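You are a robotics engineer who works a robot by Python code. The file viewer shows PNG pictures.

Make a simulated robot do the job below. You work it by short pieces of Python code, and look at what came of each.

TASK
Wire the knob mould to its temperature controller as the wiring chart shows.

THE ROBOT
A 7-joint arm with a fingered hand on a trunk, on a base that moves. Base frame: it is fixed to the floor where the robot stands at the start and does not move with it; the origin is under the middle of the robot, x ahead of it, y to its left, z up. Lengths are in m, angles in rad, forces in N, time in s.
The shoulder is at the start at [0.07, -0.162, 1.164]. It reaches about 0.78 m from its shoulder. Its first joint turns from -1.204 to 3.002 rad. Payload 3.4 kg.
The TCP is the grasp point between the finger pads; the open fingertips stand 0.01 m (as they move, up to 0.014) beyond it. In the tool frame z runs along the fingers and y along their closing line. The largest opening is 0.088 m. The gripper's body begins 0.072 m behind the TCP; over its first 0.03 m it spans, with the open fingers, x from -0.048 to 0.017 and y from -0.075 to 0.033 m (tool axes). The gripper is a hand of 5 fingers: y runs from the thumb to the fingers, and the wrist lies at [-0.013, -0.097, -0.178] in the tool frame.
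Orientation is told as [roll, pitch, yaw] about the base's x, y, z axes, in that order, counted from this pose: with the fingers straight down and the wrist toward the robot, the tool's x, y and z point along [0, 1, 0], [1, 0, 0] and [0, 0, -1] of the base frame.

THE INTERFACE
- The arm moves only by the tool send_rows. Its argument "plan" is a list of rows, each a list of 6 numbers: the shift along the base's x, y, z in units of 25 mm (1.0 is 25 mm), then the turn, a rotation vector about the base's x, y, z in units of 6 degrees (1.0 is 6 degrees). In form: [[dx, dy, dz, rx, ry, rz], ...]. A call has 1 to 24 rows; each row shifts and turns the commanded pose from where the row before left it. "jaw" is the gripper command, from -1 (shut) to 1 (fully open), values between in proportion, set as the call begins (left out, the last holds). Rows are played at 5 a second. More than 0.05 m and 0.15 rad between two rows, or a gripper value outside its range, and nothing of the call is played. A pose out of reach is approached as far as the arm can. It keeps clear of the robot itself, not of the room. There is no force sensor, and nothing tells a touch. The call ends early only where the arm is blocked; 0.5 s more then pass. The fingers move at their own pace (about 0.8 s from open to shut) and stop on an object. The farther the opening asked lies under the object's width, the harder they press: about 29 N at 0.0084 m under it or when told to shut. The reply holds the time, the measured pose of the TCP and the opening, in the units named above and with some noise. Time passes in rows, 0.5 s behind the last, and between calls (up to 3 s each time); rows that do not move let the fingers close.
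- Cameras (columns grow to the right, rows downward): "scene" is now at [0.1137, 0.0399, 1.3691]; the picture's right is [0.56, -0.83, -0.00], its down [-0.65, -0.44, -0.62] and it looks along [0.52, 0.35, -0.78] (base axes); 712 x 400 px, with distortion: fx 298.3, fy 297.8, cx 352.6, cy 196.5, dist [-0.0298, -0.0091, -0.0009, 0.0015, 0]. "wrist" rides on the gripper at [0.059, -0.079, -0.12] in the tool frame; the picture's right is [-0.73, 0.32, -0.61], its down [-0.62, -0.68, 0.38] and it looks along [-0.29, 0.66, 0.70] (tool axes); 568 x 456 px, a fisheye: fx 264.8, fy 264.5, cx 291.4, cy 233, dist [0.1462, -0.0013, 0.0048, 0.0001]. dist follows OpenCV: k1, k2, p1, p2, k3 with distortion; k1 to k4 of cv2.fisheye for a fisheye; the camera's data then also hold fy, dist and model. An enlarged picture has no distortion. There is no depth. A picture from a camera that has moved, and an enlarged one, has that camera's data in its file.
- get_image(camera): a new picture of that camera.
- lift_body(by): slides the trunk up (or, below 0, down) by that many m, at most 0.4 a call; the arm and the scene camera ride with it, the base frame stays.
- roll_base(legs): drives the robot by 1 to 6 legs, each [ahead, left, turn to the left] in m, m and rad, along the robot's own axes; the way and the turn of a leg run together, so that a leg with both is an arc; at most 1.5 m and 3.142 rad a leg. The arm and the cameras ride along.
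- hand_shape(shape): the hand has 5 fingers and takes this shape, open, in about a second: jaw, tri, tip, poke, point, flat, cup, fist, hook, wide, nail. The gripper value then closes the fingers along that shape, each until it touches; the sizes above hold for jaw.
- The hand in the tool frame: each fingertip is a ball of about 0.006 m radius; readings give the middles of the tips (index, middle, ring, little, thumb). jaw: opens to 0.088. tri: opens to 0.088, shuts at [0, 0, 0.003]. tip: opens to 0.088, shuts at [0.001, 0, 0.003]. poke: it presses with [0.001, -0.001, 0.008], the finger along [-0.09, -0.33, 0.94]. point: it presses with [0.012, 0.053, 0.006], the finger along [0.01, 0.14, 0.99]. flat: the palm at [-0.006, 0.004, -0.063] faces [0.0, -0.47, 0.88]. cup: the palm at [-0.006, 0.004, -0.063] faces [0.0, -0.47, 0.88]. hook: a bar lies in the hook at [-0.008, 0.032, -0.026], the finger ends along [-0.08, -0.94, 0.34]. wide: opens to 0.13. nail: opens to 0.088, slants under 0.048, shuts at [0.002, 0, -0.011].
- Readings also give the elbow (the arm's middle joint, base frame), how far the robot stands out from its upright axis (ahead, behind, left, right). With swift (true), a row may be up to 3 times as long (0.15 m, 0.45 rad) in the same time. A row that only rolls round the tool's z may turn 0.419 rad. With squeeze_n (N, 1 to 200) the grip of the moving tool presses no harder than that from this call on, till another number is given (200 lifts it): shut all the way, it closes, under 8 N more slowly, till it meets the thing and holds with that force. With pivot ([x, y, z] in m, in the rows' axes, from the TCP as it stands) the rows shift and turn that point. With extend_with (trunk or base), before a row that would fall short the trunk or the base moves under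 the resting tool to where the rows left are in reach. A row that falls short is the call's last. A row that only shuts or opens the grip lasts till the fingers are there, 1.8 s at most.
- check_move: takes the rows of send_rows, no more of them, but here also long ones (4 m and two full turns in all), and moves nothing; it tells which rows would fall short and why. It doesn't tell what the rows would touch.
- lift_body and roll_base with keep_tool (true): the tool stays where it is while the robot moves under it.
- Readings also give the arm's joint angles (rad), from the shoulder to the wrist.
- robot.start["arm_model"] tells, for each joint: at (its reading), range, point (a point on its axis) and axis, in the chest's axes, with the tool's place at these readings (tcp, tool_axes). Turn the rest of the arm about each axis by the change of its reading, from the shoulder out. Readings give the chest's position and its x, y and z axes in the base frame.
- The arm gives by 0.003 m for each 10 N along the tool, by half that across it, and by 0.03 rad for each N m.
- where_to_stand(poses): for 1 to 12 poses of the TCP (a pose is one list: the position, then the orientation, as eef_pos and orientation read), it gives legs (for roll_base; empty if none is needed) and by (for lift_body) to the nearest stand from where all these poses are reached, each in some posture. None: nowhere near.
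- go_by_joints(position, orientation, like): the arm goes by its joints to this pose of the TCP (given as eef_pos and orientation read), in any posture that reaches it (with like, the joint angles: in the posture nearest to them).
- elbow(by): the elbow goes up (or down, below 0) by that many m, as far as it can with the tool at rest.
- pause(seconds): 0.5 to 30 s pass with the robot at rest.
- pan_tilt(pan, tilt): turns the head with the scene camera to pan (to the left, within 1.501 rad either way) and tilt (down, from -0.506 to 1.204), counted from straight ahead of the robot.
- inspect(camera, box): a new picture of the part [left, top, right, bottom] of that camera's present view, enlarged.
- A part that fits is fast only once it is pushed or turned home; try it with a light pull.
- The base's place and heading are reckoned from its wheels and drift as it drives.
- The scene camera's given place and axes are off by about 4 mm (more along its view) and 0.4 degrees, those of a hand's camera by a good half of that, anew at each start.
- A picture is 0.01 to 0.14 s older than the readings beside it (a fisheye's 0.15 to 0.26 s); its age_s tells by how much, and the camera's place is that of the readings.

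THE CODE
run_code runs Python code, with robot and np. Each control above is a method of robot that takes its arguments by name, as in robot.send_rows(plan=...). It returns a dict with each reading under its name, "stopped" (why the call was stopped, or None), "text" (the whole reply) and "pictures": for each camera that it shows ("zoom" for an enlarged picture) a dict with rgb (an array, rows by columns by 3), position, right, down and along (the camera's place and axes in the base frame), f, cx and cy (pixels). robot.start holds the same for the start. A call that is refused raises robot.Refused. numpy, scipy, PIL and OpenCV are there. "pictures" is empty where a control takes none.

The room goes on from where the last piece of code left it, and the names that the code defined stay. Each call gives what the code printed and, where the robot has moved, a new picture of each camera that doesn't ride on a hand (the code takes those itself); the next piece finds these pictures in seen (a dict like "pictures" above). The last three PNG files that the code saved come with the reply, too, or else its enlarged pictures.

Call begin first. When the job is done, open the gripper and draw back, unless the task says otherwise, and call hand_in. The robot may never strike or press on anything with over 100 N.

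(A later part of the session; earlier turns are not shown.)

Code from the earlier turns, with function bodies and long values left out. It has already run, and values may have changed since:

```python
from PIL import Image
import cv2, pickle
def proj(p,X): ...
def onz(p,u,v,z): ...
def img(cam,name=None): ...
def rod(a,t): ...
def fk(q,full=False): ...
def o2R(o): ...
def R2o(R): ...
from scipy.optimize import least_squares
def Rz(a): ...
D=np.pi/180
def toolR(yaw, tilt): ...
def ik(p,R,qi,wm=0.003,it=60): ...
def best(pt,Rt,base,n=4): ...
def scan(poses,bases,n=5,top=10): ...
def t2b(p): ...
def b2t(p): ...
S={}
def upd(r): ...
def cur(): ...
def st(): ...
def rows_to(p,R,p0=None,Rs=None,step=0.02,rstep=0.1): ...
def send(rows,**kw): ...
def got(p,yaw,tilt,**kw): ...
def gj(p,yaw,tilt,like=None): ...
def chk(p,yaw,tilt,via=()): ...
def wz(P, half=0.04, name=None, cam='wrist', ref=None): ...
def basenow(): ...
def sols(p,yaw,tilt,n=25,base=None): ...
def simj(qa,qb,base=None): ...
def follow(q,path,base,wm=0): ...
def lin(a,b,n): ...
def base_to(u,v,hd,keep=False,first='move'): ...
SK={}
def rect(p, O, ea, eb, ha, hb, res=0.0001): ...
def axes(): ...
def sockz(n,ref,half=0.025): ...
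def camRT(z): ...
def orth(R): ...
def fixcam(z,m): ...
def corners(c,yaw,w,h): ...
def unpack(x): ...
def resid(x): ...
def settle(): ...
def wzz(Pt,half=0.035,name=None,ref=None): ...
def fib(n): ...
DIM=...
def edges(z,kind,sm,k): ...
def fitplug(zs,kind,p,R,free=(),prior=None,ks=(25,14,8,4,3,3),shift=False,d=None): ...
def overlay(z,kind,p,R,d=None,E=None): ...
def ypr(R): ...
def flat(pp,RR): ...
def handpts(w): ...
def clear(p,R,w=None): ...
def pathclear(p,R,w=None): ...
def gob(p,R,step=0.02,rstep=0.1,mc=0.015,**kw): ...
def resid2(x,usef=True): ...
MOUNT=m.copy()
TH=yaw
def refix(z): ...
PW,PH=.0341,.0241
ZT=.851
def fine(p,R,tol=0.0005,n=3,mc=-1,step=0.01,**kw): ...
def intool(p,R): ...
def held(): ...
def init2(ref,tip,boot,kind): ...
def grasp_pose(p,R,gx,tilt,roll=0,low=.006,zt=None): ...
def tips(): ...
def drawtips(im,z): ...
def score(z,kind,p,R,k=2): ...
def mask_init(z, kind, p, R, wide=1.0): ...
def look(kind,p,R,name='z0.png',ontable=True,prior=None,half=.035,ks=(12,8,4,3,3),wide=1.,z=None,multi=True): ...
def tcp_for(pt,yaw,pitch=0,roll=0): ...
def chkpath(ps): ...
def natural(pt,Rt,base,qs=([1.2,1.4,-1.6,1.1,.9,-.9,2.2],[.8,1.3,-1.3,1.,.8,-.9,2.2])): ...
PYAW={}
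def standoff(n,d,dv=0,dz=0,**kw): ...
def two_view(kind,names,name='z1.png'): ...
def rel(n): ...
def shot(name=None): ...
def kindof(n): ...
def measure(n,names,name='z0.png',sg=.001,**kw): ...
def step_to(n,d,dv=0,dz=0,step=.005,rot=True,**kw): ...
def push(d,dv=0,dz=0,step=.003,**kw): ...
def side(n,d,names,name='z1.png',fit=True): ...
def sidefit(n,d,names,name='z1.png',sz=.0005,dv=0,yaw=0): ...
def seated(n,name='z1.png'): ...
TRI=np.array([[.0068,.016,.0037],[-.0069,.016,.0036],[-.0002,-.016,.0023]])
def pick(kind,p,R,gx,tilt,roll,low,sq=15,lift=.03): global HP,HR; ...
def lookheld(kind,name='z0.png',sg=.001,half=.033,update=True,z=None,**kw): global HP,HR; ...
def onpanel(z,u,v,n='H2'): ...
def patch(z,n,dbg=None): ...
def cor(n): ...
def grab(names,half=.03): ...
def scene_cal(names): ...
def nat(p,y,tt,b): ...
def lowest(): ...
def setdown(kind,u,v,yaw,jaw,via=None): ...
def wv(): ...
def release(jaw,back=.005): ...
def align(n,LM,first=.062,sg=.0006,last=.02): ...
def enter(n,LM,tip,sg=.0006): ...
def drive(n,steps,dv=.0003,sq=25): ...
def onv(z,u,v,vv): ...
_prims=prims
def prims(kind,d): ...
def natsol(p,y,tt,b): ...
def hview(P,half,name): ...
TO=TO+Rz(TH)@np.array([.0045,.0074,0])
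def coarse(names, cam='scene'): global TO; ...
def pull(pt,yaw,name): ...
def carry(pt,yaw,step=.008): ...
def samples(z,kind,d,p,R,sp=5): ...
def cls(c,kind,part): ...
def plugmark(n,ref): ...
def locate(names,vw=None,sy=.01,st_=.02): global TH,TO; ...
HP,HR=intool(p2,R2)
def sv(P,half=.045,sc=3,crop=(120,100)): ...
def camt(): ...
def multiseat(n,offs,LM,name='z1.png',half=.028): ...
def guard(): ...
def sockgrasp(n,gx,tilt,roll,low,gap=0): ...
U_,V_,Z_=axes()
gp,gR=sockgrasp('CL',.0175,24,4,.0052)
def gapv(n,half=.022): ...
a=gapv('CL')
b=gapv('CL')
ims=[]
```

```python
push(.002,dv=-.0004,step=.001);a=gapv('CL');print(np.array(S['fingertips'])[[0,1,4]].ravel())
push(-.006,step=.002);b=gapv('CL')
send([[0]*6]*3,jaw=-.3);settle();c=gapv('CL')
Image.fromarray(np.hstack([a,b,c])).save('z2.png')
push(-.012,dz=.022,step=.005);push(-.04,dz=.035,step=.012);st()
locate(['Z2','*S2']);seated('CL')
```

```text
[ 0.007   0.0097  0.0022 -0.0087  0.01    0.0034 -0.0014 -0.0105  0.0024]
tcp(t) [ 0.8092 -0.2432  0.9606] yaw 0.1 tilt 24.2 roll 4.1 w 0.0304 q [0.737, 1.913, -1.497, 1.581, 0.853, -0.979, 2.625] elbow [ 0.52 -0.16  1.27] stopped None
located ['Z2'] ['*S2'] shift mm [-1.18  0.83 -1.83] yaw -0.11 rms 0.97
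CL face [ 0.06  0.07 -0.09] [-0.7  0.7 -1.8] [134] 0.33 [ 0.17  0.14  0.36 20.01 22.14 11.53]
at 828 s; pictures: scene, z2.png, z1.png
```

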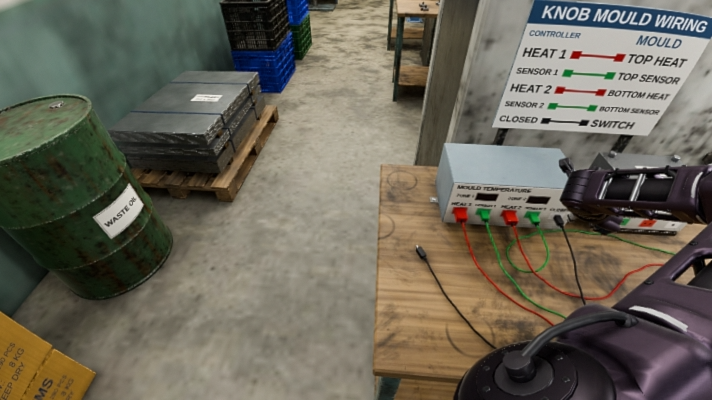

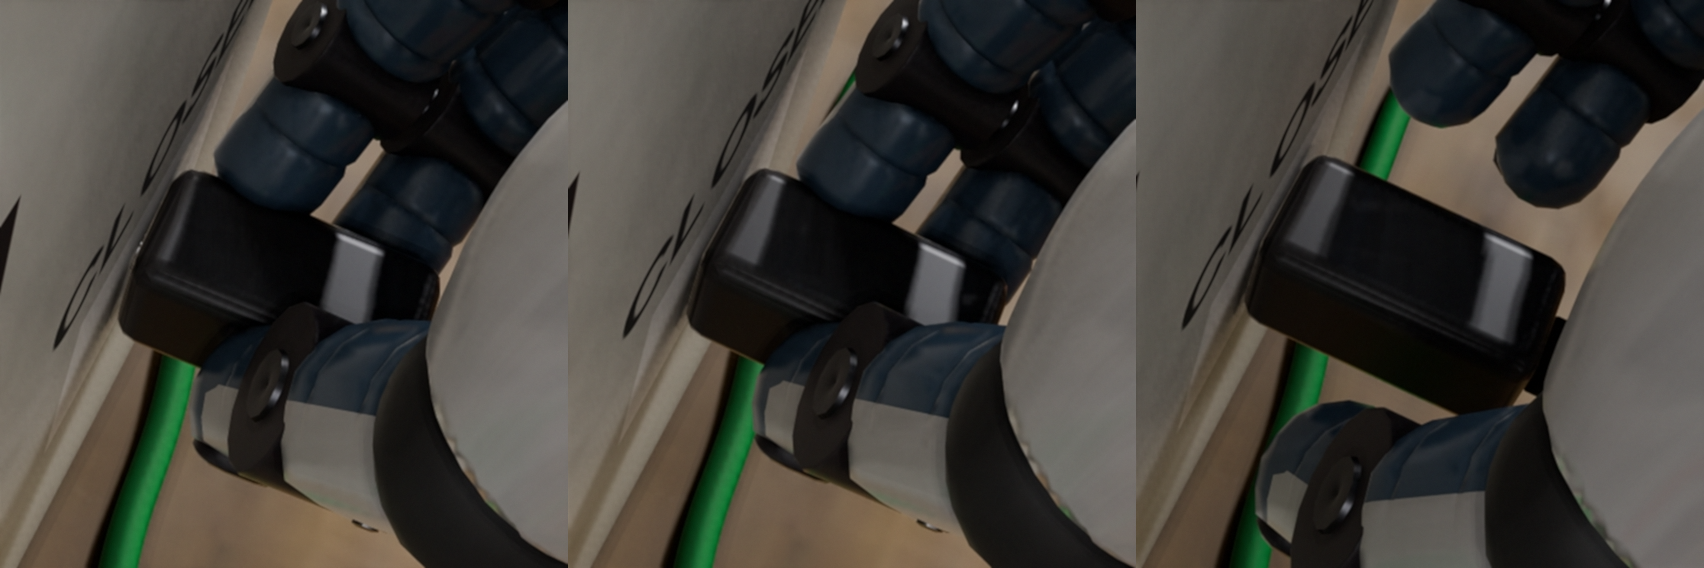

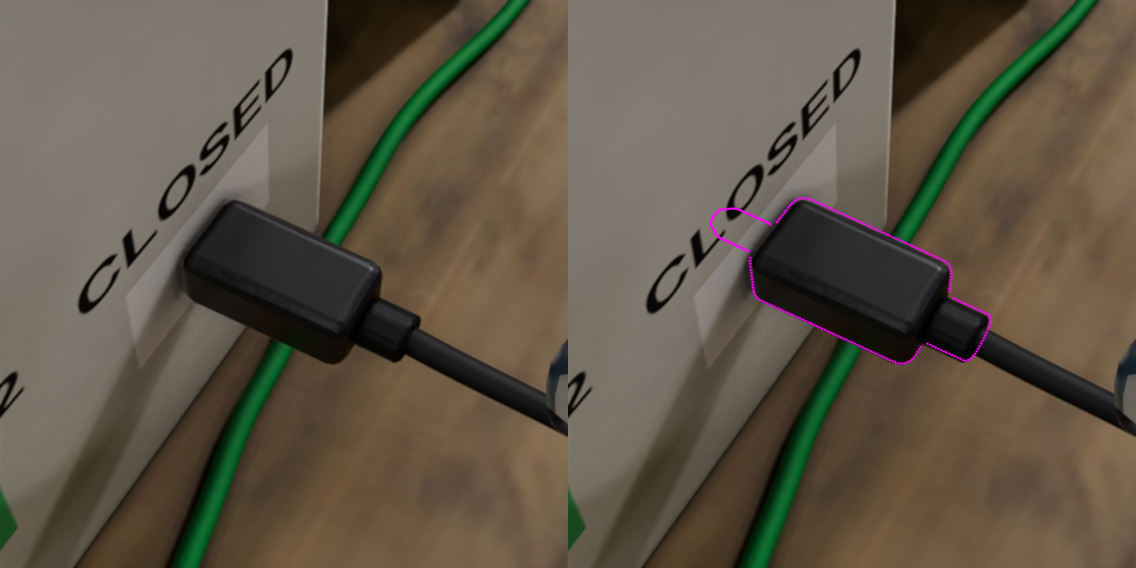

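```python
got(np.array([.76,-.25,.99]),0,30,mc=.01);settle()
locate(['Z2','*S2'])
base_to(.205,-.04,40);settle();st()
z=shot('z0.png')
upd(robot.pan_tilt(pan=-.75,tilt=.85));
hview([.8,-.45,.88],.3,'z1.png');
```

```text
located ['Z2'] ['*S2'] shift mm [-0.03  0.04  0.66] yaw 0.01 rms 0.64
base [ 0.2034 -0.0348] 40.2 None
tcp(t) [ 0.7622 -0.4692  0.9898] yaw 0.2 tilt 29.7 roll 0.0 w 0.0304 q [0.78, 2.152, -1.58, 1.824, 0.785, -0.871, 2.766] elbow [ 0.46 -0.39  1.31] stopped None
at 833 s; pictures: scene, z0.png, z1.png
```

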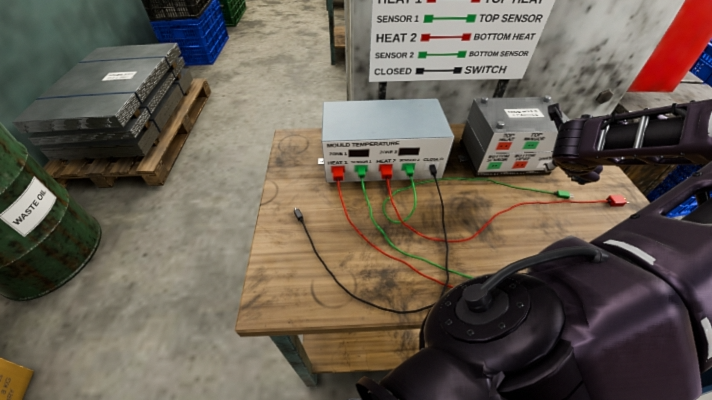

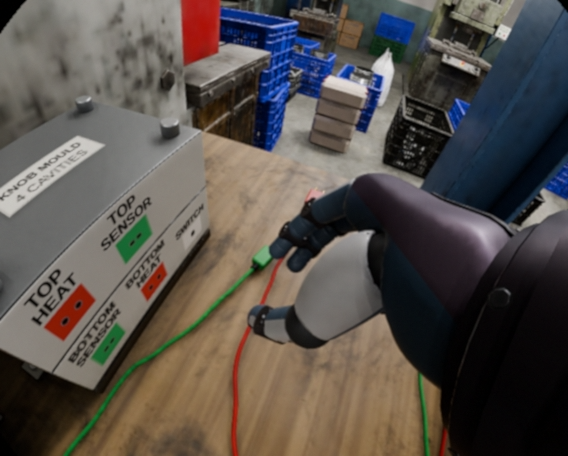

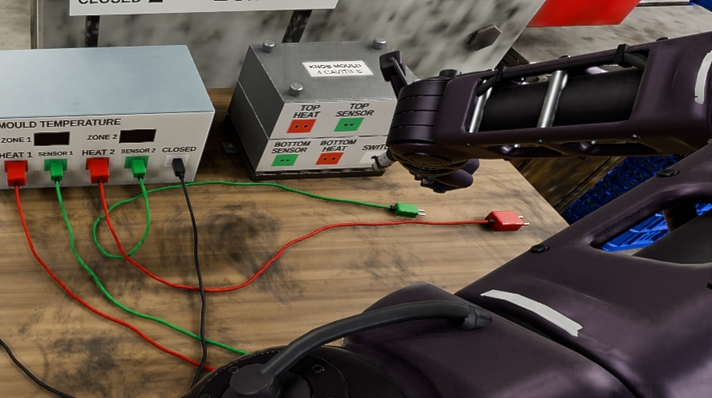

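```python
zf=fixcam(z,MOUNT)
px=dict(TH=(70,311),TS=(134,238),BS=(109,343),BH=(154,282),SW=(191,232))
for n,q_ in px.items():
    SK[n]=onpanel(zf,*q_);print(n,SK[n])
MN=list(px)
MV=[]
def mview():
    ref=shot();o=[]
    for n in MN:
        u,v=proj(ref,t2b(SK[n]))[0]
        if not(20<u<548 and 20<v<436): continue
        zz=fixcam(wz(t2b(SK[n]),.033,ref=ref),MOUNT);c=patch(zz,n);o.append((n,zz,c))
    print([(n,c is not None) for n,_,c in o],b2t(np.array(ref['position'])));MV.append(o);return o
o=mview()
Image.fromarray(np.hstack([cv2.resize(q_[1]['rgb'],(380,380)) for q_ in o])).save('z1.png')
```

```text
TH [ 0.8777 -0.4076  0.9598]
TS [ 0.8777 -0.4751  0.9601]
BS [ 0.8777 -0.4082  0.8933]
BH [ 0.8777 -0.475   0.8933]
SW [ 0.8777 -0.5415  0.8972]
[('TH', True), ('TS', True), ('BS', True), ('BH', True), ('SW', True)] [ 0.7535 -0.3909  1.1231]
at 833 s; pictures: z1.png
```

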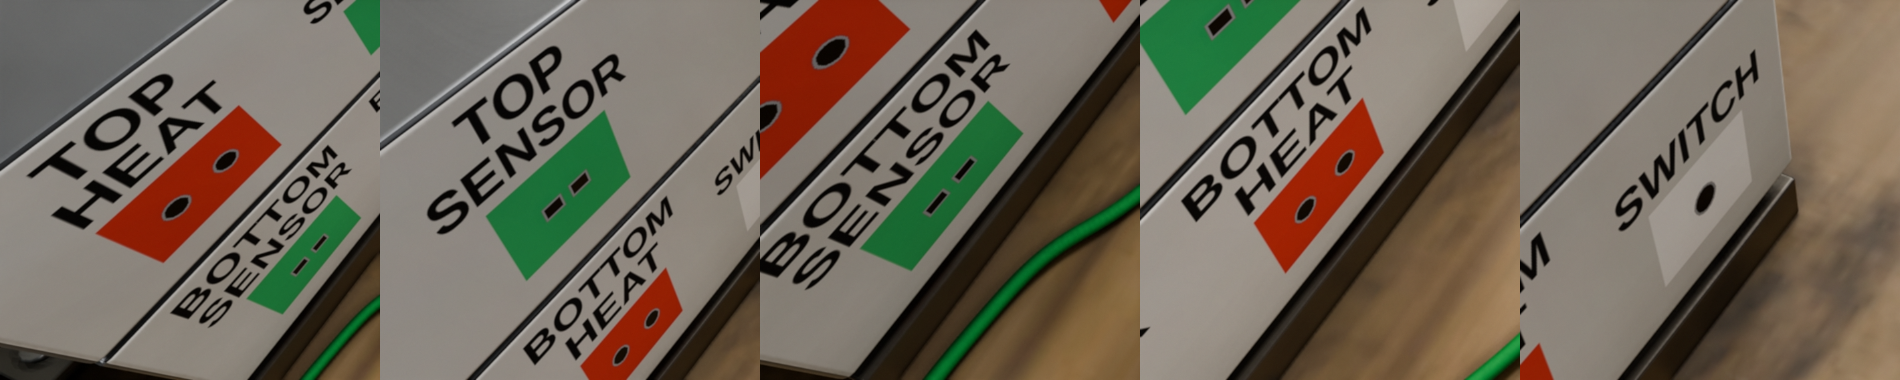

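```python
for pt,yw,tl in [((.76,-.42,.95),0,38),((.77,-.47,.925),0,45),((.76,-.54,.945),0,38),((.80,-.50,.93),0,26),((.79,-.45,.97),0,26)]:
    pp,RR=t2b(np.array(pt)),Rz(TH)@toolR(yw*D,tl*D)
    if not chkpath([(pp,RR)]): print('skip',pt);continue
    gob(pp,RR,mc=.012);settle();st();mview()
def mfit():
    obs=[(i,n,zz,c) for i,o in enumerate(MV) for n,zz,c in o if c is not None]
    def un(x):
        yaw=x[1];c0=np.array([x[0],-.474,0])
        return {n:c0+Rz(yaw)@np.array([0,x[2+2*k]+.474,x[3+2*k]]) for k,n in enumerate(MN)},yaw,x[12:].reshape(-1,6)
    def f(x):
        sk,yaw,e=un(x);r=[]
        for i,n,zz,c in obs:
            r+=list(((proj(fixcam(zz,e[i]),t2b(corners(sk[n],yaw,PW,PH)))-c)/zz['f']/.0005).ravel())
        return np.r_[r,(e[:,:3]/.0008).ravel(),(e[:,3:]/.002).ravel()]
    x0=np.r_[.8777,0,np.ravel([SK[n][1:] for n in MN]),np.zeros(6*len(MV))]
    s=least_squares(f,x0,x_scale=1e-3,loss='soft_l1',f_scale=2);sk,yaw,e=un(s.x)
    sd=np.sqrt(np.diag(np.linalg.inv(s.jac.T@s.jac)))
    print('yaw',yaw/D,'+-',sd[1]/D,'rms',np.sqrt((s.fun**2).mean()),len(obs));print(sk);print((e*1000).round(1));return sk,yaw
sk_,yaw_=mfit()
```

```text
every row is in reach

tcp(t) [ 0.7604 -0.4192  0.9496] yaw 0.2 tilt 37.7 roll 0.1 w 0.0304 q [1.171, 2.072, -1.88, 1.972, 0.442, -1.11, 3.007] elbow [ 0.46 -0.41  1.25] stopped None
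[('TH', True), ('TS', True), ('BS', True), ('BH', True), ('SW', True)] [ 0.7334 -0.3401  1.0821]
every row is in reach

tcp(t) [ 0.7697 -0.4689  0.923 ] yaw -0.2 tilt 45.0 roll 0.0 w 0.0304 q [1.47, 2.138, -2.122, 1.799, 0.246, -0.962, 3.007] elbow [ 0.43 -0.42  1.2 ] stopped None
[('TH', True), ('TS', True), ('BS', True), ('BH', True), ('SW', True)] [ 0.7277 -0.39    1.0488]
every row is in reach

tcp(t) [ 0.7596 -0.5386  0.9461] yaw -0.2 tilt 38.5 roll -0.2 w 0.0304 q [1.534, 2.222, -2.028, 1.59, 0.506, -0.801, 2.555] elbow [ 0.41 -0.42  1.2 ] stopped None
[('TS', True), ('BS', True), ('BH', True), ('SW', True)] [ 0.7312 -0.4589  1.0765]
every row is in reach

tcp(t) [ 0.801  -0.4995  0.9307] yaw 0.2 tilt 25.9 roll -0.1 w 0.0304 q [1.442, 1.981, -1.965, 1.463, 0.78, -0.958, 2.374] elbow [ 0.48 -0.41  1.21] stopped None
[('TH', False), ('TS', True), ('BS', True), ('BH', True), ('SW', True)] [ 0.8017 -0.42    1.064 ]
every row is in reach

tcp(t) [ 0.7897 -0.4511  0.9695] yaw 0.2 tilt 25.9 roll -0.1 w 0.0304 q [1.408, 2.049, -1.794, 1.721, 0.761, -1.19, 2.409] elbow [ 0.46 -0.41  1.22] stopped None
[('TH', True), ('TS', True), ('BS', True), ('BH', True), ('SW', True)] [ 0.7896 -0.3728  1.1039]
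Traceback (most recent call last):
  File "code142", line 19, in <module>
    sk_,yaw_=mfit()
             ~~~~^^
  File "code142", line 16, in mfit
    s=least_squares(f,x0,x_scale=1e-3,loss='soft_l1',f_scale=2);sk,yaw,e=un(s.x)
  File "code142", line 13, in f
    r+=list(((proj(fixcam(zz,e[i]),t2b(corners(sk[n],yaw,PW,PH)))-c)/zz['f']/.0005).ravel())
                                   ~~~^^^^^^^^^^^^^^^^^^^^^^^^^^
  File "code13", line 2, in t2b
    def t2b(p): return Rz(TH)@np.array(p,float)+TO
                       ~~~~~~^~~~~~~~~~~~~~~~~~
ValueError: matmul: Input operand 1 has a mismatch in its core dimension 0, with gufunc signature (n?,k),(k,m?)->(n?,m?) (size 4 is different from 3)
at 843 s; pictures: scene, 1855_zoom.png, 1856_zoom.png, 1857_zoom.png
```

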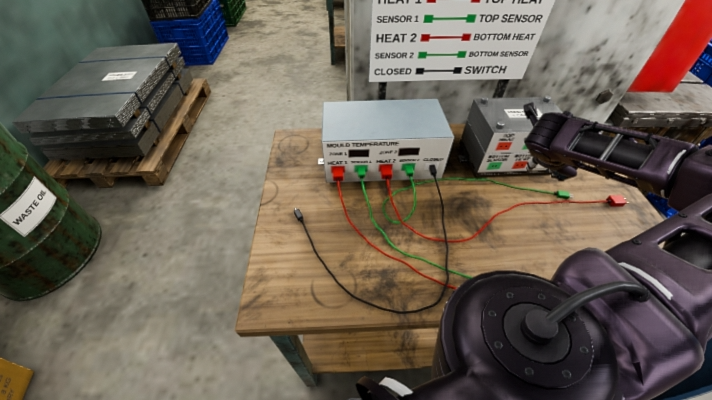

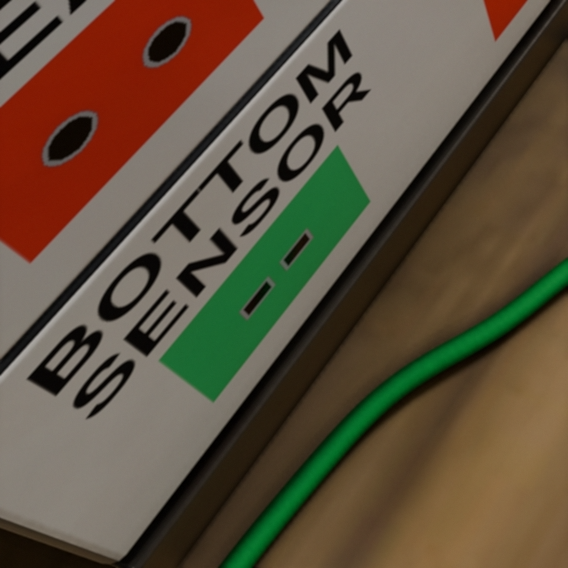

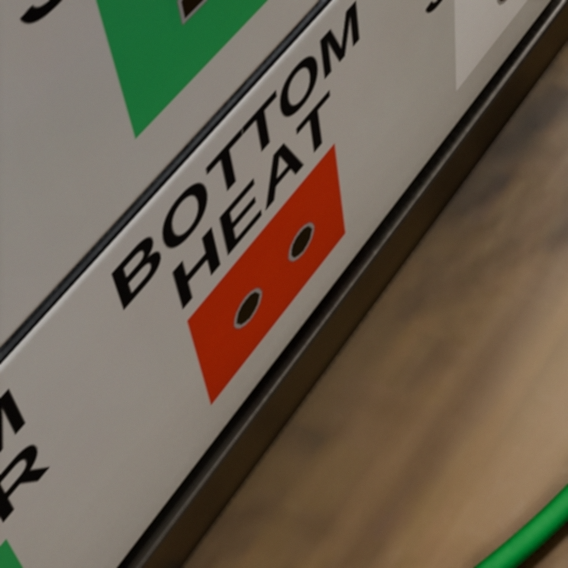

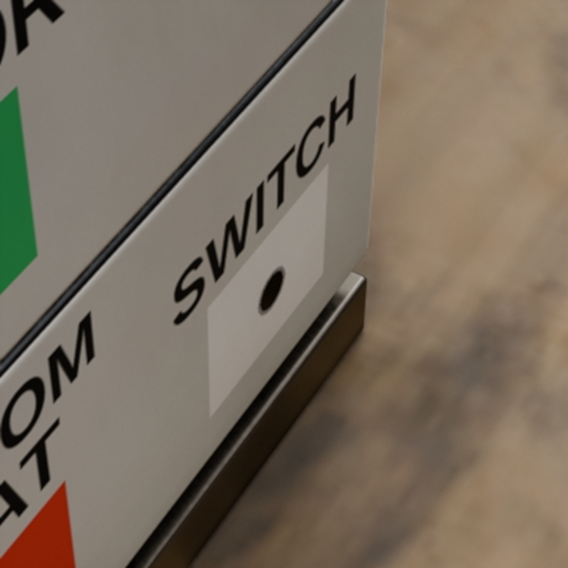

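```python
def mfit():
    obs=[(i,n,zz,c) for i,o in enumerate(MV) for n,zz,c in o if c is not None]
    def un(x):
        yaw=x[1];c0=np.array([x[0],-.474,0])
        return {n:c0+Rz(yaw)@np.array([0,x[2+2*k]+.474,x[3+2*k]]) for k,n in enumerate(MN)},yaw,x[14:].reshape(-1,6)
    def f(x):
        sk,yaw,e=un(x);r=[]
        for i,n,zz,c in obs:
            r+=list(((proj(fixcam(zz,e[i]),corners(sk[n],yaw,PW+x[12],PH+x[13])@Rz(TH).T+TO)-c)/zz['f']/.0005).ravel())
        return np.r_[r,(e[:,:3]/.0008).ravel(),(e[:,3:]/.002).ravel()]
    x0=np.r_[.8777,0,np.ravel([SK[n][1:] for n in MN]),0,0,np.zeros(6*len(MV))]
    s=least_squares(f,x0,x_scale=1e-3,loss='soft_l1',f_scale=2);sk,yaw,e=un(s.x)
    sd=np.sqrt(np.diag(np.linalg.inv(s.jac.T@s.jac)))
    print('yaw',yaw/D,'+-',sd[1]/D,'rms',np.sqrt((s.fun**2).mean()),len(obs),'size',PW+s.x[12],PH+s.x[13],PW,PH);print(sk);print((e*1000).round(1));return sk,yaw,e
sk_,yaw_,e_=mfit()
U_,V_,Z_=axes();ims=[]
for n,zz,c in MV[2]:
    im,X=rect(fixcam(zz,e_[2]),t2b(sk_[n]),-(Rz(yaw_)@V_),-Z_,.019,.014,1e-4);h_,w_=im.shape[:2];im=im.copy()
    cv2.line(im,(w_//2,0),(w_//2,h_),(255,0,255),1);cv2.line(im,(0,h_//2),(w_,h_//2),(255,0,255),1);ims.append(im)
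Image.fromarray(np.hstack(ims)).save('z1.png')
```

```text
yaw 0.2137448260909945 +- 0.056530101518882804 rms 0.6774214377011307 28 size 0.03398080190201641 0.023974392382664984 0.0341 0.0241
{'TH': array([ 0.8764, -0.407 ,  0.96  ]), 'TS': array([ 0.8766, -0.4747,  0.96  ]), 'BS': array([ 0.8764, -0.4069,  0.8952]), 'BH': array([ 0.8766, -0.4747,  0.8952]), 'SW': array([ 0.8769, -0.5424,  0.8953])}
[[-0.3  0.1 -0.3 -0.2 -0.   2.1]
 [-0.4  1.1  0.6 -0.   0.2  1.2]
 [-0.2 -0.2 -0.7  0.4 -0.1 -1.1]
 [-0.1 -1.3 -0.4  0.8 -0.5 -0.9]
 [ 0.7 -0.5  0.5 -0.1  0.7 -1. ]
 [ 0.1  0.8  0.5 -0.3 -0.3 -0.7]]
at 843 s; pictures: z1.png
```

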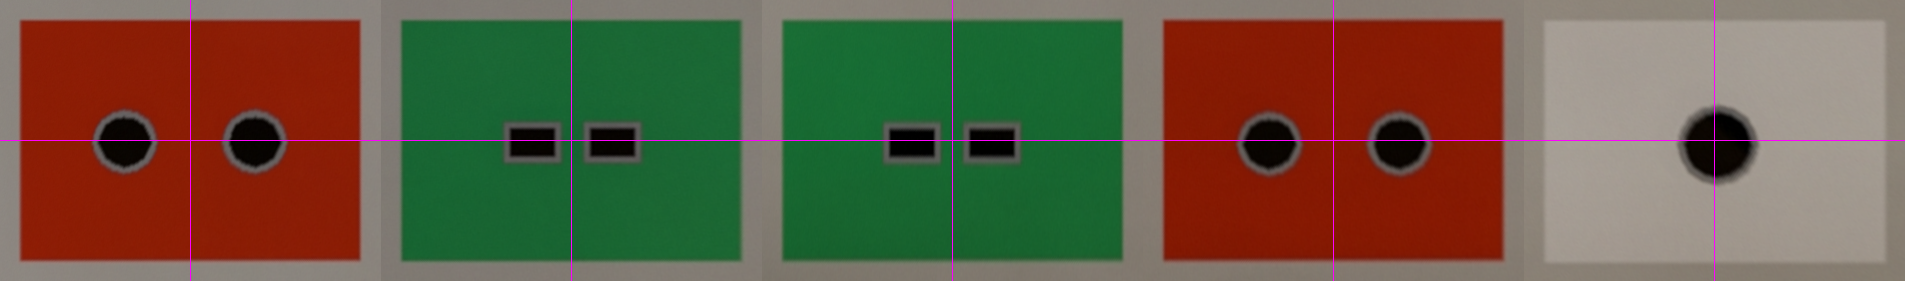

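```python
for n,(v_,z_) in dict(TH=(-.4070,.9600),TS=(-.4747,.9600),BS=(-.4070,.8952),BH=(-.4747,.8952),SW=(-.5424,.8952)).items(): SK[n]=np.array([.8777,v_,z_])
locate(MN,sy=.02);locate(MN)
print(handpts(.01)[34:].round(3))
z=shot('z0.png');c_=np.array(z['position'])
zs_=hview(b2t(c_)-[0,0,.03],.08,'z1.png');print(proj(zs_,c_),zs_['f']/np.linalg.norm(c_-zs_['position'])/1000,'px/mm')
hview([.93,-.475,1.0],.1,'z2.png');
```

```text
located ['TH', 'TS', 'BS', 'BH', 'SW'] [] shift mm [-0.75 -0.3   1.02] yaw 0.21 rms 0.82
located ['TH', 'TS', 'BS', 'BH', 'SW'] [] shift mm [ 0.02 -0.04 -0.07] yaw -0.01 rms 0.71
[[-0.013 -0.045 -0.115  0.042]
 [-0.013 -0.07  -0.145  0.048]
 [-0.013 -0.097 -0.178  0.055]
 [ 0.063 -0.089 -0.131  0.027]]
[[388.5339 128.7978]] 2.425502176935734 px/mm
at 843 s; pictures: z0.png, z1.png, z2.png
```

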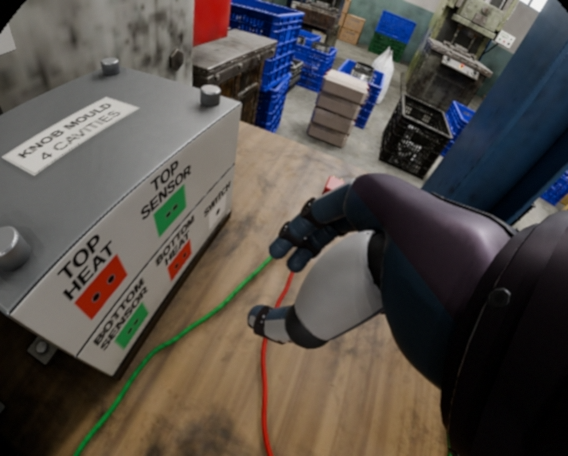

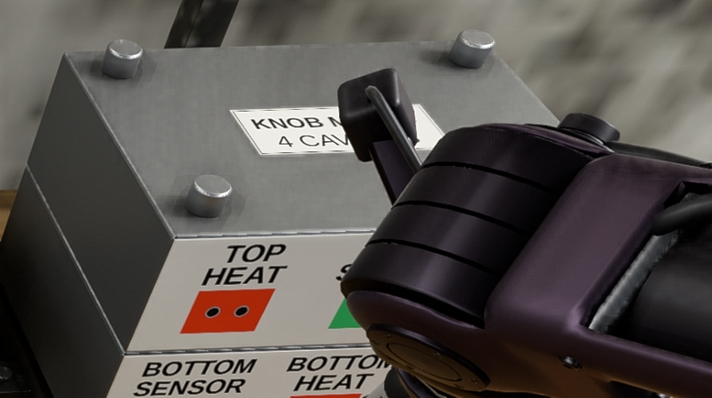

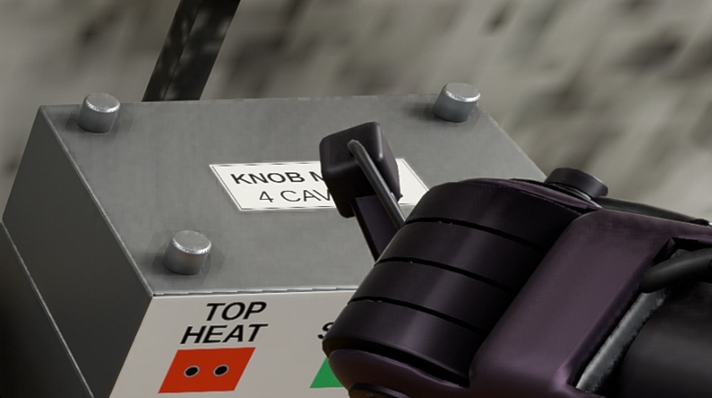

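```python
def evalstand(path,b,qs=([1.2,1.4,-1.6,1.1,.9,-.9,.6],[.8,1.0,-1.3,1.,.8,-.9,.5],[1.,1.4,-1.4,1.5,1.8,-.5,-.5],[.6,.6,-.8,1.2,.5,-.3,0])):
    p_,y_,t_=path[0];m,q=natural(p_,toolR(y_*D,t_*D),b,qs=[np.array(a) for a in qs])
    if q is None: return -1,None,None
    o=follow(q,path,b);els=[]
    for q_,e,mm in o:
        els.append(Rz(b[2])@fk(q_,True)[2][3]+[b[0],b[1],b[3]])
    return min(min(mm,q_[3]-.45) if e<2e-3 else -1 for q_,e,mm in o),np.array(els),[x[0] for x in o]
path=[(np.array([.83,-.60,.862])*(1-s)+np.array([.71,-.50,.862])*s,90+90*s,0) for s in np.linspace(0,1,7)]
res=[]
for u_ in (.15,.2):
  for v_ in (-.1,-.2,-.3,-.4):
    for h_ in (-10,10,25,40):
      for zc_ in (1.15,1.25):
        m,els,qq=evalstand(path,(u_,v_,h_*D,zc_))
        if m>0: res.append((m,u_,v_,h_,zc_,els[:,1].min(),qq[0],qq[-1]))
res.sort(key=lambda a:-a[0])
for r_ in res[:14]: print(np.round(r_[:6],2),r_[6].round(2),r_[7].round(2))
print(basenow())
```

```text
[ 0.73  0.2  -0.4  40.    1.25 -0.71] [ 0.58  1.56 -1.38  1.52  0.56 -0.43  1.55] [-0.36  1.54 -0.41  1.6  -0.63  0.55  1.51]
[ 0.67  0.2  -0.3  40.    1.25 -0.62] [ 0.55  1.61 -1.54  1.28  0.68 -0.08  1.46] [ 0.34  1.64 -1.35  1.38 -0.13  0.75  0.97]
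[ 0.62  0.2  -0.4  25.    1.25 -0.75] [ 0.8   1.24 -1.31  1.45  0.72 -0.65  1.11] [ 0.66  1.22 -1.13  1.53  1.97 -0.8  -1.24]
[ 0.61  0.2  -0.4  40.    1.15 -0.74] [ 0.79  1.76 -1.35  1.72  0.92 -0.59  1.18] [ 1.13  1.76 -1.61  1.8   2.26 -0.75 -1.28]
[ 0.53  0.15 -0.4  40.    1.15 -0.72] [ 0.62  1.63 -1.09  1.47  1.12 -0.6   0.91] [ 0.93  1.64 -1.38  1.55  2.33 -0.86 -1.37]
[ 0.49  0.2  -0.4  25.    1.15 -0.77] [ 1.03  1.39 -1.32  1.66  0.91 -0.85  0.98] [ 0.89  1.38 -1.16  1.73  1.97 -0.93 -1.04]
[ 0.45  0.2  -0.4  10.    1.25 -0.75] [ 0.97  0.87 -1.33  1.3   0.75 -0.76  0.89] [ 0.9   0.87 -1.24  1.37  1.81 -0.96 -1.18]
[ 0.43  0.2  -0.3  25.    1.25 -0.67] [ 0.73  1.35 -1.31  1.26  1.09 -0.4   0.72] [ 0.26  1.29 -0.68  1.35  2.11 -0.98 -1.55]
[ 0.41  0.2  -0.3  25.    1.15 -0.69] [ 0.94  1.52 -1.31  1.47  1.19 -0.63  0.62] [ 0.84  1.54 -1.21  1.56  2.25 -1.01 -1.43]
[ 0.39  0.15 -0.4  25.    1.25 -0.72] [ 0.76  1.08 -1.07  1.16  0.88 -0.67  0.75] [ 0.65  1.06 -0.91  1.25  1.89 -1.02 -1.32]
[ 0.37  0.2  -0.3  40.    1.15 -0.66] [ 0.77  1.85 -1.5   1.49  1.41 -0.31  0.65] [ 1.6   1.92 -1.98  1.59  2.26 -1.05 -1.52]
[ 0.36  0.2  -0.4  10.    1.15 -0.77] [ 1.2   1.   -1.41  1.51  0.89 -0.94  0.88] [ 1.13  0.99 -1.3   1.58  1.86 -1.06 -0.99]
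[ 0.35  0.15 -0.4  40.    1.25 -0.69] [ 0.64  1.44 -1.33  1.26  0.94 -0.4   1.09] [ 0.11  1.4  -0.67  1.35  2.31 -0.79 -1.53]
[ 0.34  0.15 -0.4  25.    1.15 -0.74] [ 1.09  1.25 -1.31  1.38  1.01 -0.83  0.78] [ 0.94  1.24 -1.11  1.46  1.98 -1.07 -1.14]
(np.float64(0.21022477963074973), np.float64(-0.03989898814475844), np.float64(0.6997995337764542), np.float64(1.2065843103817973))
at 843 s; pictures: none, as the robot has not moved
```

```python
guard()
pp,RR=t2b([.74,-.47,.99]),Rz(TH)@toolR(35*D,12*D)
if chkpath([(pp,RR)]): gob(pp,RR);settle();st()
upd(robot.lift_body(by=float(1.25-basenow()[3]),keep_tool=True))
base_to(.2,-.3,40,keep=True);settle();st()
coarse(['TS','BH'],'wrist');locate(MN)
pp,RR=t2b([.79,-.60,.93]),Rz(TH)@toolR(90*D,0)
print(pathclear(pp,RR))
if chkpath([(pp,RR)]): gob(pp,RR);settle();st()
z=shot('z0.png')
```

```text
every row is in reach

tcp(t) [ 0.7402 -0.4684  0.9902] yaw 34.8 tilt 12.1 roll 0.3 w 0.0304 q [1.253, 2.271, -1.705, 1.752, 1.011, -0.799, 1.58] elbow [ 0.4  -0.42  1.26] stopped None
base [ 0.2029 -0.302 ] 40.1 None
tcp(t) [ 0.7412 -0.4669  0.991 ] yaw 34.9 tilt 12.1 roll 0.2 w 0.0304 q [0.574, 1.77, -1.093, 2.258, 0.744, -1.417, 2.527] elbow [ 0.55 -0.63  1.29] stopped None
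TS [-0.5  2.3  0. ]
BH [-0.3  2.2  0. ]
located ['TH', 'TS', 'BS', 'BH', 'SW'] [] shift mm [ 0.55 -0.42 -0.39] yaw 0.11 rms 0.68
{'ctl': (0.2098, 37), 'mould': (0.0474, 6), 'table': (0.069, 0), 'chart': (0.2874, 33), 'wall': (0.3368, 6), 'pillar': (0.1903, 36), 'post': (0.4349, 37)}
every row is in reach

tcp(t) [ 0.7897 -0.599   0.9295] yaw 89.9 tilt -0.1 roll -0.2 w 0.0304 q [0.424, 1.89, -1.436, 1.674, 0.237, -0.19, 1.955] elbow [ 0.54 -0.63  1.32] stopped None
at 856 s; pictures: scene, z0.png
```

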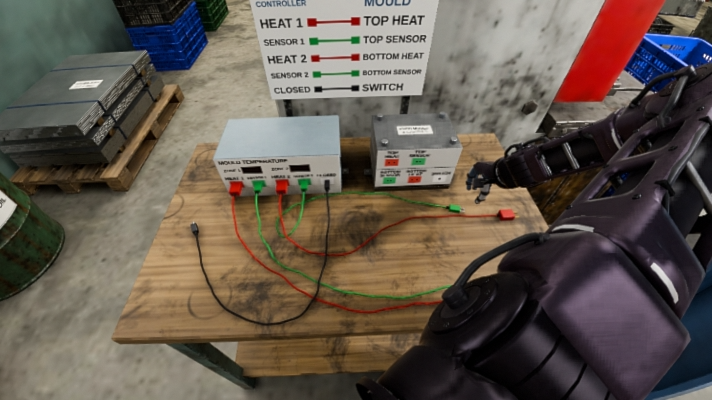

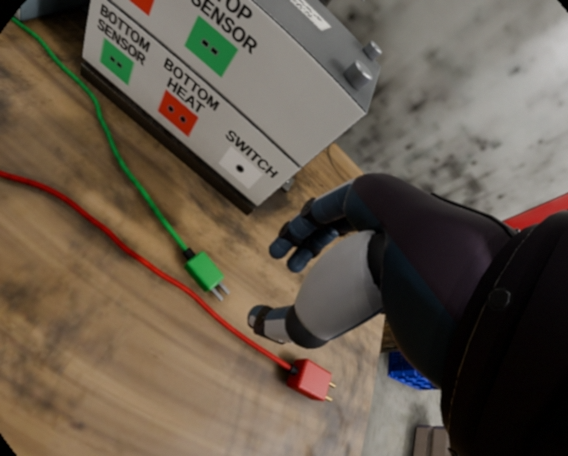

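```python
locate(['BS','BH','SW','TS'])
ref=fixcam(shot(),MOUNT)
pg,Rg=init2(ref,(224,296),(188,253),'g');pg,Rg,_=look('g',pg,Rg,'z0.png',wide=1.5)
pr_,Rr_=init2(ref,(333,393),(291,369),'r');pr_,Rr_,_=look('r',pr_,Rr_,'z1.png',half=.045,wide=1.5)
for q_ in [(0,173),(60,198),(130,251),(185,289),(230,328),(270,356)]: print(b2t(onz(ref,*q_,ZT+.002)))
```

```text
located ['BS', 'BH', 'SW', 'TS'] [] shift mm [ 1.09  0.97 -0.29] yaw -0.08 rms 1.03
len 0.04411494883617755 [ 0.7952 -0.5956  0.8576] [-105.3    0.     0. ]
plug [ 0.7982 -0.5853  0.8583] [-104.2   -0.3    0.1] [223] 0.52 [ 0.2   0.05  0.4  17.38 15.32  8.33]
len 0.053889573037264896 [ 0.7718 -0.7305  0.8601] [-90.7   0.    0. ]
plug [ 0.7721 -0.7166  0.8598] [-90.9  -0.1  -0.6] [148] 0.61 [0.28 0.29 0.44 9.3  9.71 4.  ]
[ 0.7653 -0.4128  0.8525]
[ 0.7803 -0.4557  0.8525]
[ 0.7822 -0.5186  0.8525]
[ 0.7836 -0.5676  0.8525]
[ 0.7777 -0.6142  0.8525]
[ 0.7754 -0.6573  0.8525]
at 856 s; pictures: z0.png, z1.png
```

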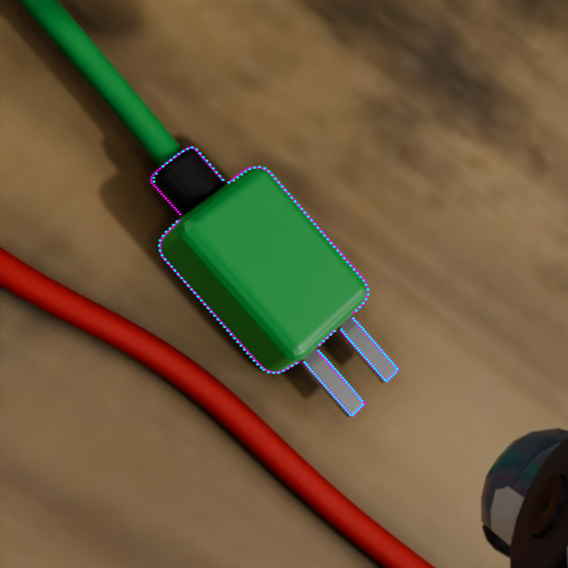

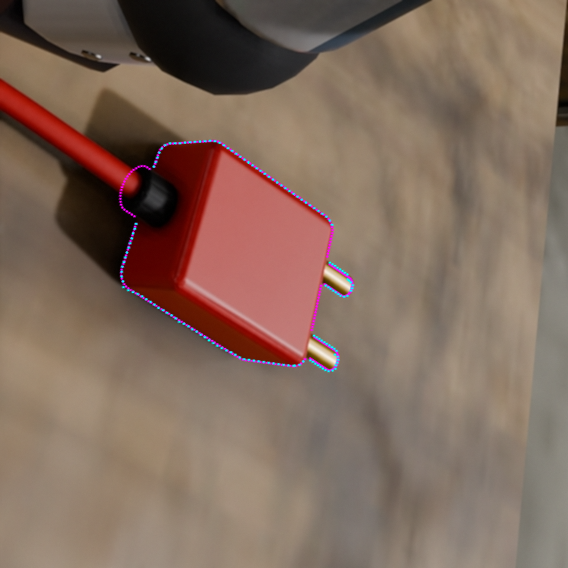

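```python
PG=(b2t(pg),ypr(Rg)[0])
def revpose(kind,p,R,tilt,roll,low):
    L=DIM[kind]['L'];return grasp_pose(p-R[:,0]*L,R@Rz(np.pi),L/2,tilt,roll,low)
def pickrev(kind,p,R,tilt,roll,low,sq=15,lift=.02):
    global HP,HR
    gp,gR=revpose(kind,p,R,tilt,roll,low)
    gob(gp+[0,0,.02],gR,mc=.002,step=.012);settle()
    p,R,z=look(kind,p,R,'z0.png')
    gp,gR=revpose(kind,p,R,tilt,roll,low)
    gob(gp,gR,mc=-1,step=.005);settle();st()
    send([[0]*6]*2,jaw=-1,squeeze_n=sq);settle();print(S['width'],np.array(S['fingertips'])[[0,1,4]].ravel())
    p,R,z=look(kind,p,R,'z1.png');HP,HR=intool(p,R);print('grip in plug',(HR.T@(tips()-HP)*1000).round(1))
    if lift:
        pc,Rc=cur();gob(pc+[0,0,lift],Rc,mc=-1,step=.008);settle();shot();lookheld(kind,'z2.png');print(S['width'])
TRI[:,1]=[.016,.016,-.016]
gp,gR=revpose('r',pr_,Rr_,0,2.5,.008)
path=[(np.array([.772,-.70,.866])*(1-s)+np.array([.715,-.58,.88])*s,89+91*s,0) for s in np.linspace(0,1,7)]
o=follow(np.array(S['joint angles']),path,basenow())
for q_,e,mm in o: print(q_.round(2),round(e,4),round(mm,2),(Rz(basenow()[2])@fk(q_,True)[2][3]+np.array(basenow())[[0,1,3]]).round(2))
print(pathclear(gp+[0,0,.04],gR))
if chkpath([(gp+[0,0,.04],gR),(gp,gR),(t2b([.715,-.58,.88]),Rz(TH)@toolR(np.pi*.999,0))]):
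    send([[0]*6],jaw=0.);gob(gp+[0,0,.04],gR);settle();st();pr_,Rr_,_=look('r',pr_,Rr_,'z1.png',half=.045)
```

```text
tip heights [8.  8.1 8. ]
[ 1.49  1.84 -2.47  1.23 -0.02  0.09  1.97] 0.0 0.09 [ 0.51 -0.66  1.24]
[ 1.56  1.88 -2.48  1.23 -0.05  0.26  1.74] 0.0 0.09 [ 0.49 -0.66  1.23]
[ 1.57  1.88 -2.48  1.21 -0.06  0.43  1.53] 0.0 0.09 [ 0.5  -0.66  1.23]
[ 1.53  1.84 -2.47  1.19 -0.03  0.6   1.33] 0.0 0.1 [ 0.51 -0.66  1.24]
[ 1.34  1.76 -2.38  1.17  0.07  0.75  1.1 ] 0.0 0.19 [ 0.53 -0.65  1.24]
[ 1.03  1.69 -2.13  1.16  0.07  0.88  0.93] 0.0 0.44 [ 0.54 -0.64  1.25]
[ 0.83  1.66 -1.89  1.17 -0.07  0.97  0.85] 0.0 0.44 [ 0.55 -0.63  1.25]
{'ctl': (0.2989, 37), 'mould': (0.0506, 6), 'table': (0.0395, 1), 'chart': (0.2909, 33), 'wall': (0.3384, 6), 'pillar': (0.0907, 36), 'post': (0.5367, 33)}
every row is in reach

tcp(t) [ 0.7719 -0.7002  0.901 ] yaw 89.1 tilt 0.1 roll 2.6 w 0.0429 q [1.236, 1.913, -2.183, 1.361, -0.01, 0.052, 1.957] elbow [ 0.49 -0.67  1.27] stopped None
plug [ 0.7727 -0.7172  0.86  ] [-90.5   0.1   1.1] [116] 0.44 [ 0.26  0.09  0.43 18.66 18.09  9.01]
at 859 s; pictures: scene, z1.png
```

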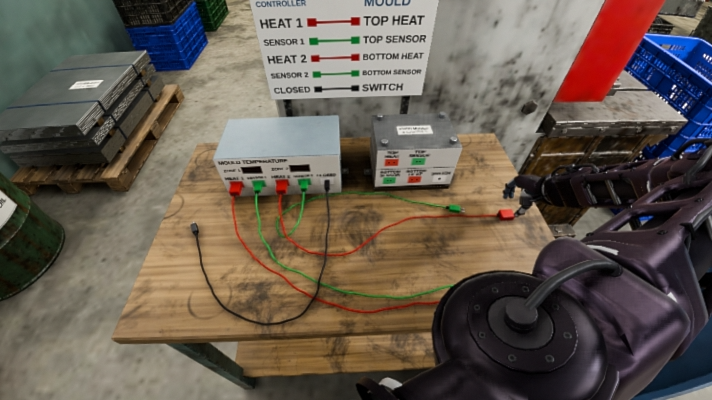

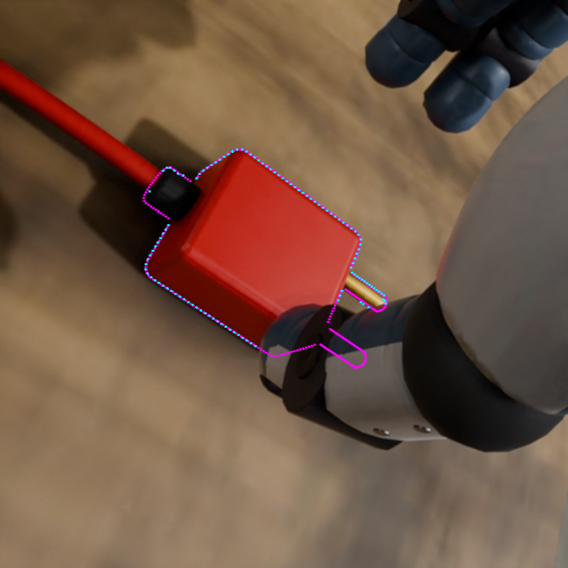

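```python
pickrev('r',pr_,Rr_,0,2.5,.008,sq=15)
```

```text
tip heights [8.  8.1 8. ]
plug [ 0.7726 -0.7175  0.859 ] [-90.6  -0.2   1. ] [143] 0.49 [ 0.21  0.07  0.32 16.03 14.42  7.74]
tip heights [8.  8.1 8. ]
tcp(t) [ 0.7706 -0.6997  0.8611] yaw 89.7 tilt 0.2 roll 2.6 w 0.0429 q [1.613, 1.89, -2.524, 1.251, -0.007, 0.066, 1.873] elbow [ 0.49 -0.66  1.23] stopped None
0.0172 [ 0.0078  0.014   0.0033 -0.0076  0.015   0.0029  0.0005 -0.0186  0.0029]
plug [ 0.7701 -0.7158  0.8595] [-88.6   0.1  -0.3] [89] 0.36 [ 0.37  0.11  0.47 16.58 19.85  9.75]
grip in plug [-17.2   0.1  -0.7]
plug [ 0.7704 -0.7174  0.8815] [-89.8  -1.7   1. ] [108] 0.42 [ 0.33  0.09  0.41 18.07 27.83  8.77]
 slip mm [-0.48 -0.19 -0.02] deg(plug axes) [ 1.3 -1.7 -1.3] grip in plug [-17.7  -0.2  -0.1]
0.0171
at 867 s; pictures: scene, z0.png, z1.png, z2.png
```

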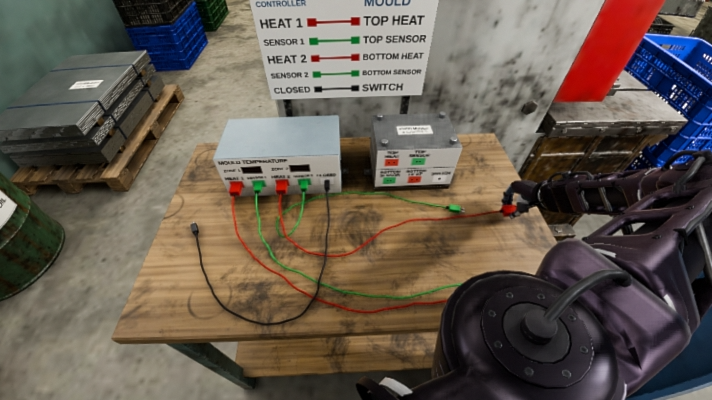

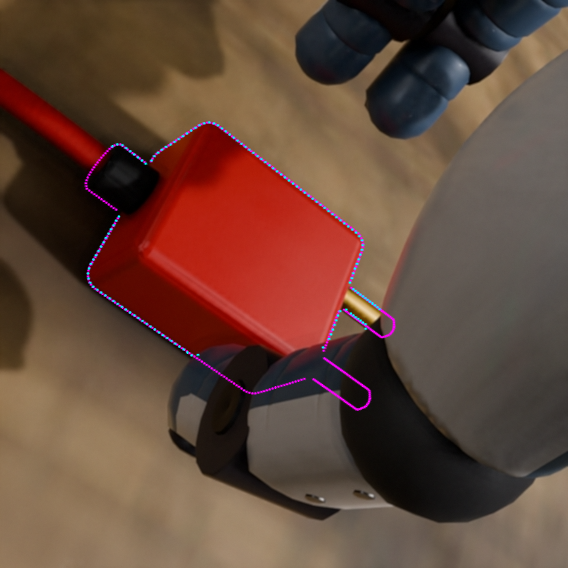

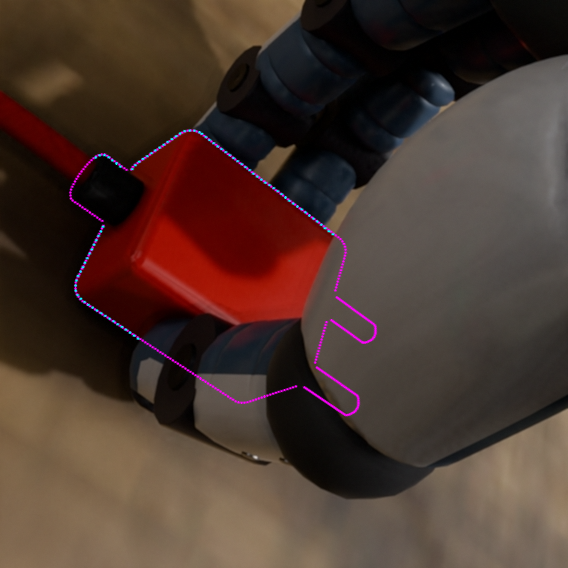

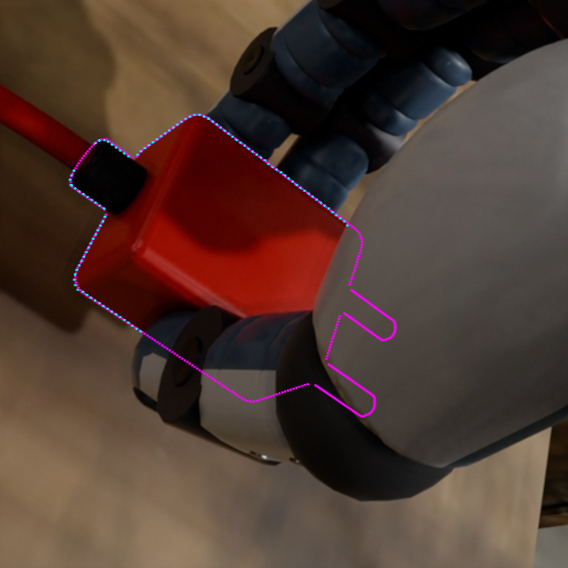

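```python
for pt,yw in (([.71,-.69,.885],-80),([.70,-.61,.885],-40),([.735,-.56,.885],5)):
    if not carry(pt,yw): break
shot('z0.png');lookheld('r','z1.png',sg=.002);
```

```text
every row is in reach

tcp(t) [ 0.7072 -0.6732  0.8874] yaw 99.2 tilt 1.6 roll 1.4 w 0.0171 q [1.372, 2.08, -2.288, 1.553, -0.087, 0.091, 1.761] elbow [ 0.44 -0.69  1.26] stopped None
every row is in reach

tcp(t) [ 0.687  -0.5985  0.8863] yaw 139.2 tilt 2.1 roll 1.8 w 0.0168 q [1.391, 2.047, -2.227, 1.566, -0.325, 0.503, 1.484] elbow [ 0.45 -0.68  1.25] stopped None
every row is in reach

tcp(t) [ 0.7171 -0.5577  0.8886] yaw -175.5 tilt 1.7 roll 1.7 w 0.0168 q [1.436, 1.723, -2.234, 1.213, -0.414, 1.063, 1.068] elbow [ 0.54 -0.64  1.23] stopped None
plug [ 0.7336 -0.5593  0.8854] [ 4.7 -0.2 -2. ] [108] 0.38 [ 0.11  0.34  0.47 26.48 20.27  8.26]
 slip mm [ 0.97 -0.11 -0.17] deg(plug axes) [-1.9  0.  -0.4] grip in plug [-17.3  -0.2   0.1]
at 880 s; pictures: scene, z0.png, z1.png
```

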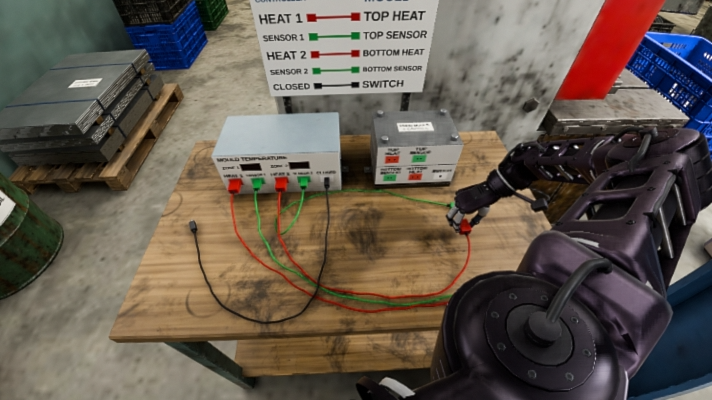

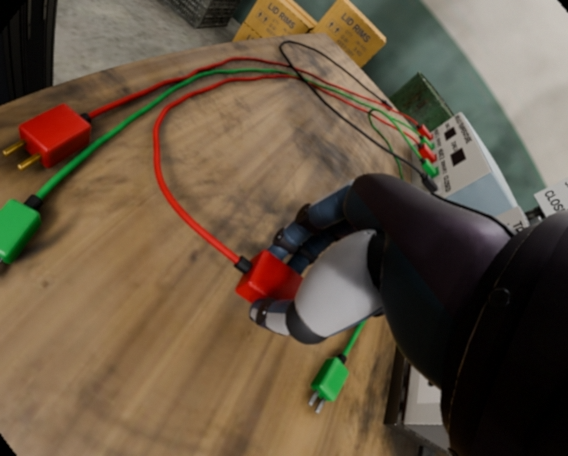

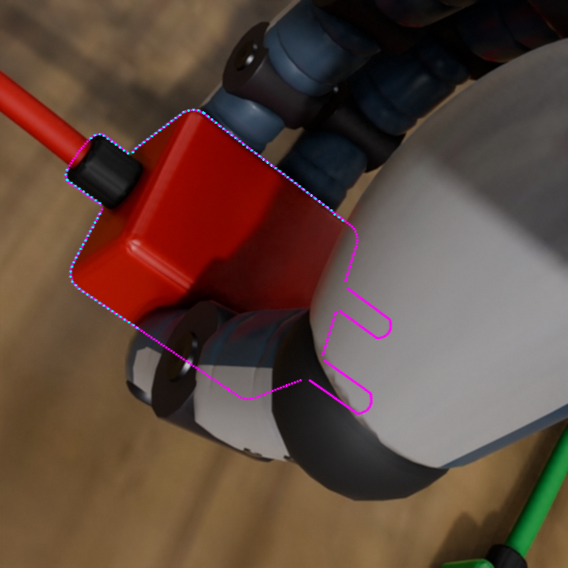

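```python
pr_,Rr_,_=setdown('r',.725,-.56,8,0.0);PR=(b2t(pr_),ypr(Rr_)[0]);print(PR)
```

```text
plug [ 0.7259 -0.5594  0.8807] [ 8.  -0.1 -0.1] [108] 0.35 [ 0.13  0.34  0.46 26.   21.25  8.67]
 slip mm [0.01 0.06 0.11] deg(plug axes) [ 0.1 -0.  -0.1] grip in plug [-17.3  -0.3   0.2]
finger gap 0.004419170755143309
tcp(t) [ 0.7086 -0.5596  0.8634] yaw -172.1 tilt 1.9 roll 3.3 w 0.0174 q [1.344, 1.59, -2.402, 1.1, -0.115, 1.082, 0.801] elbow [ 0.57 -0.62  1.23] stopped None
plug [ 0.73   -0.5675  0.86  ] [-3.5 -0.1 -0.2] [104] 0.51 [ 0.1   0.34  0.48 24.23 17.84  9.97]
(array([ 0.73  , -0.5675,  0.86  ]), np.float64(-3.5))
at 888 s; pictures: scene, z0.png, z1.png
```

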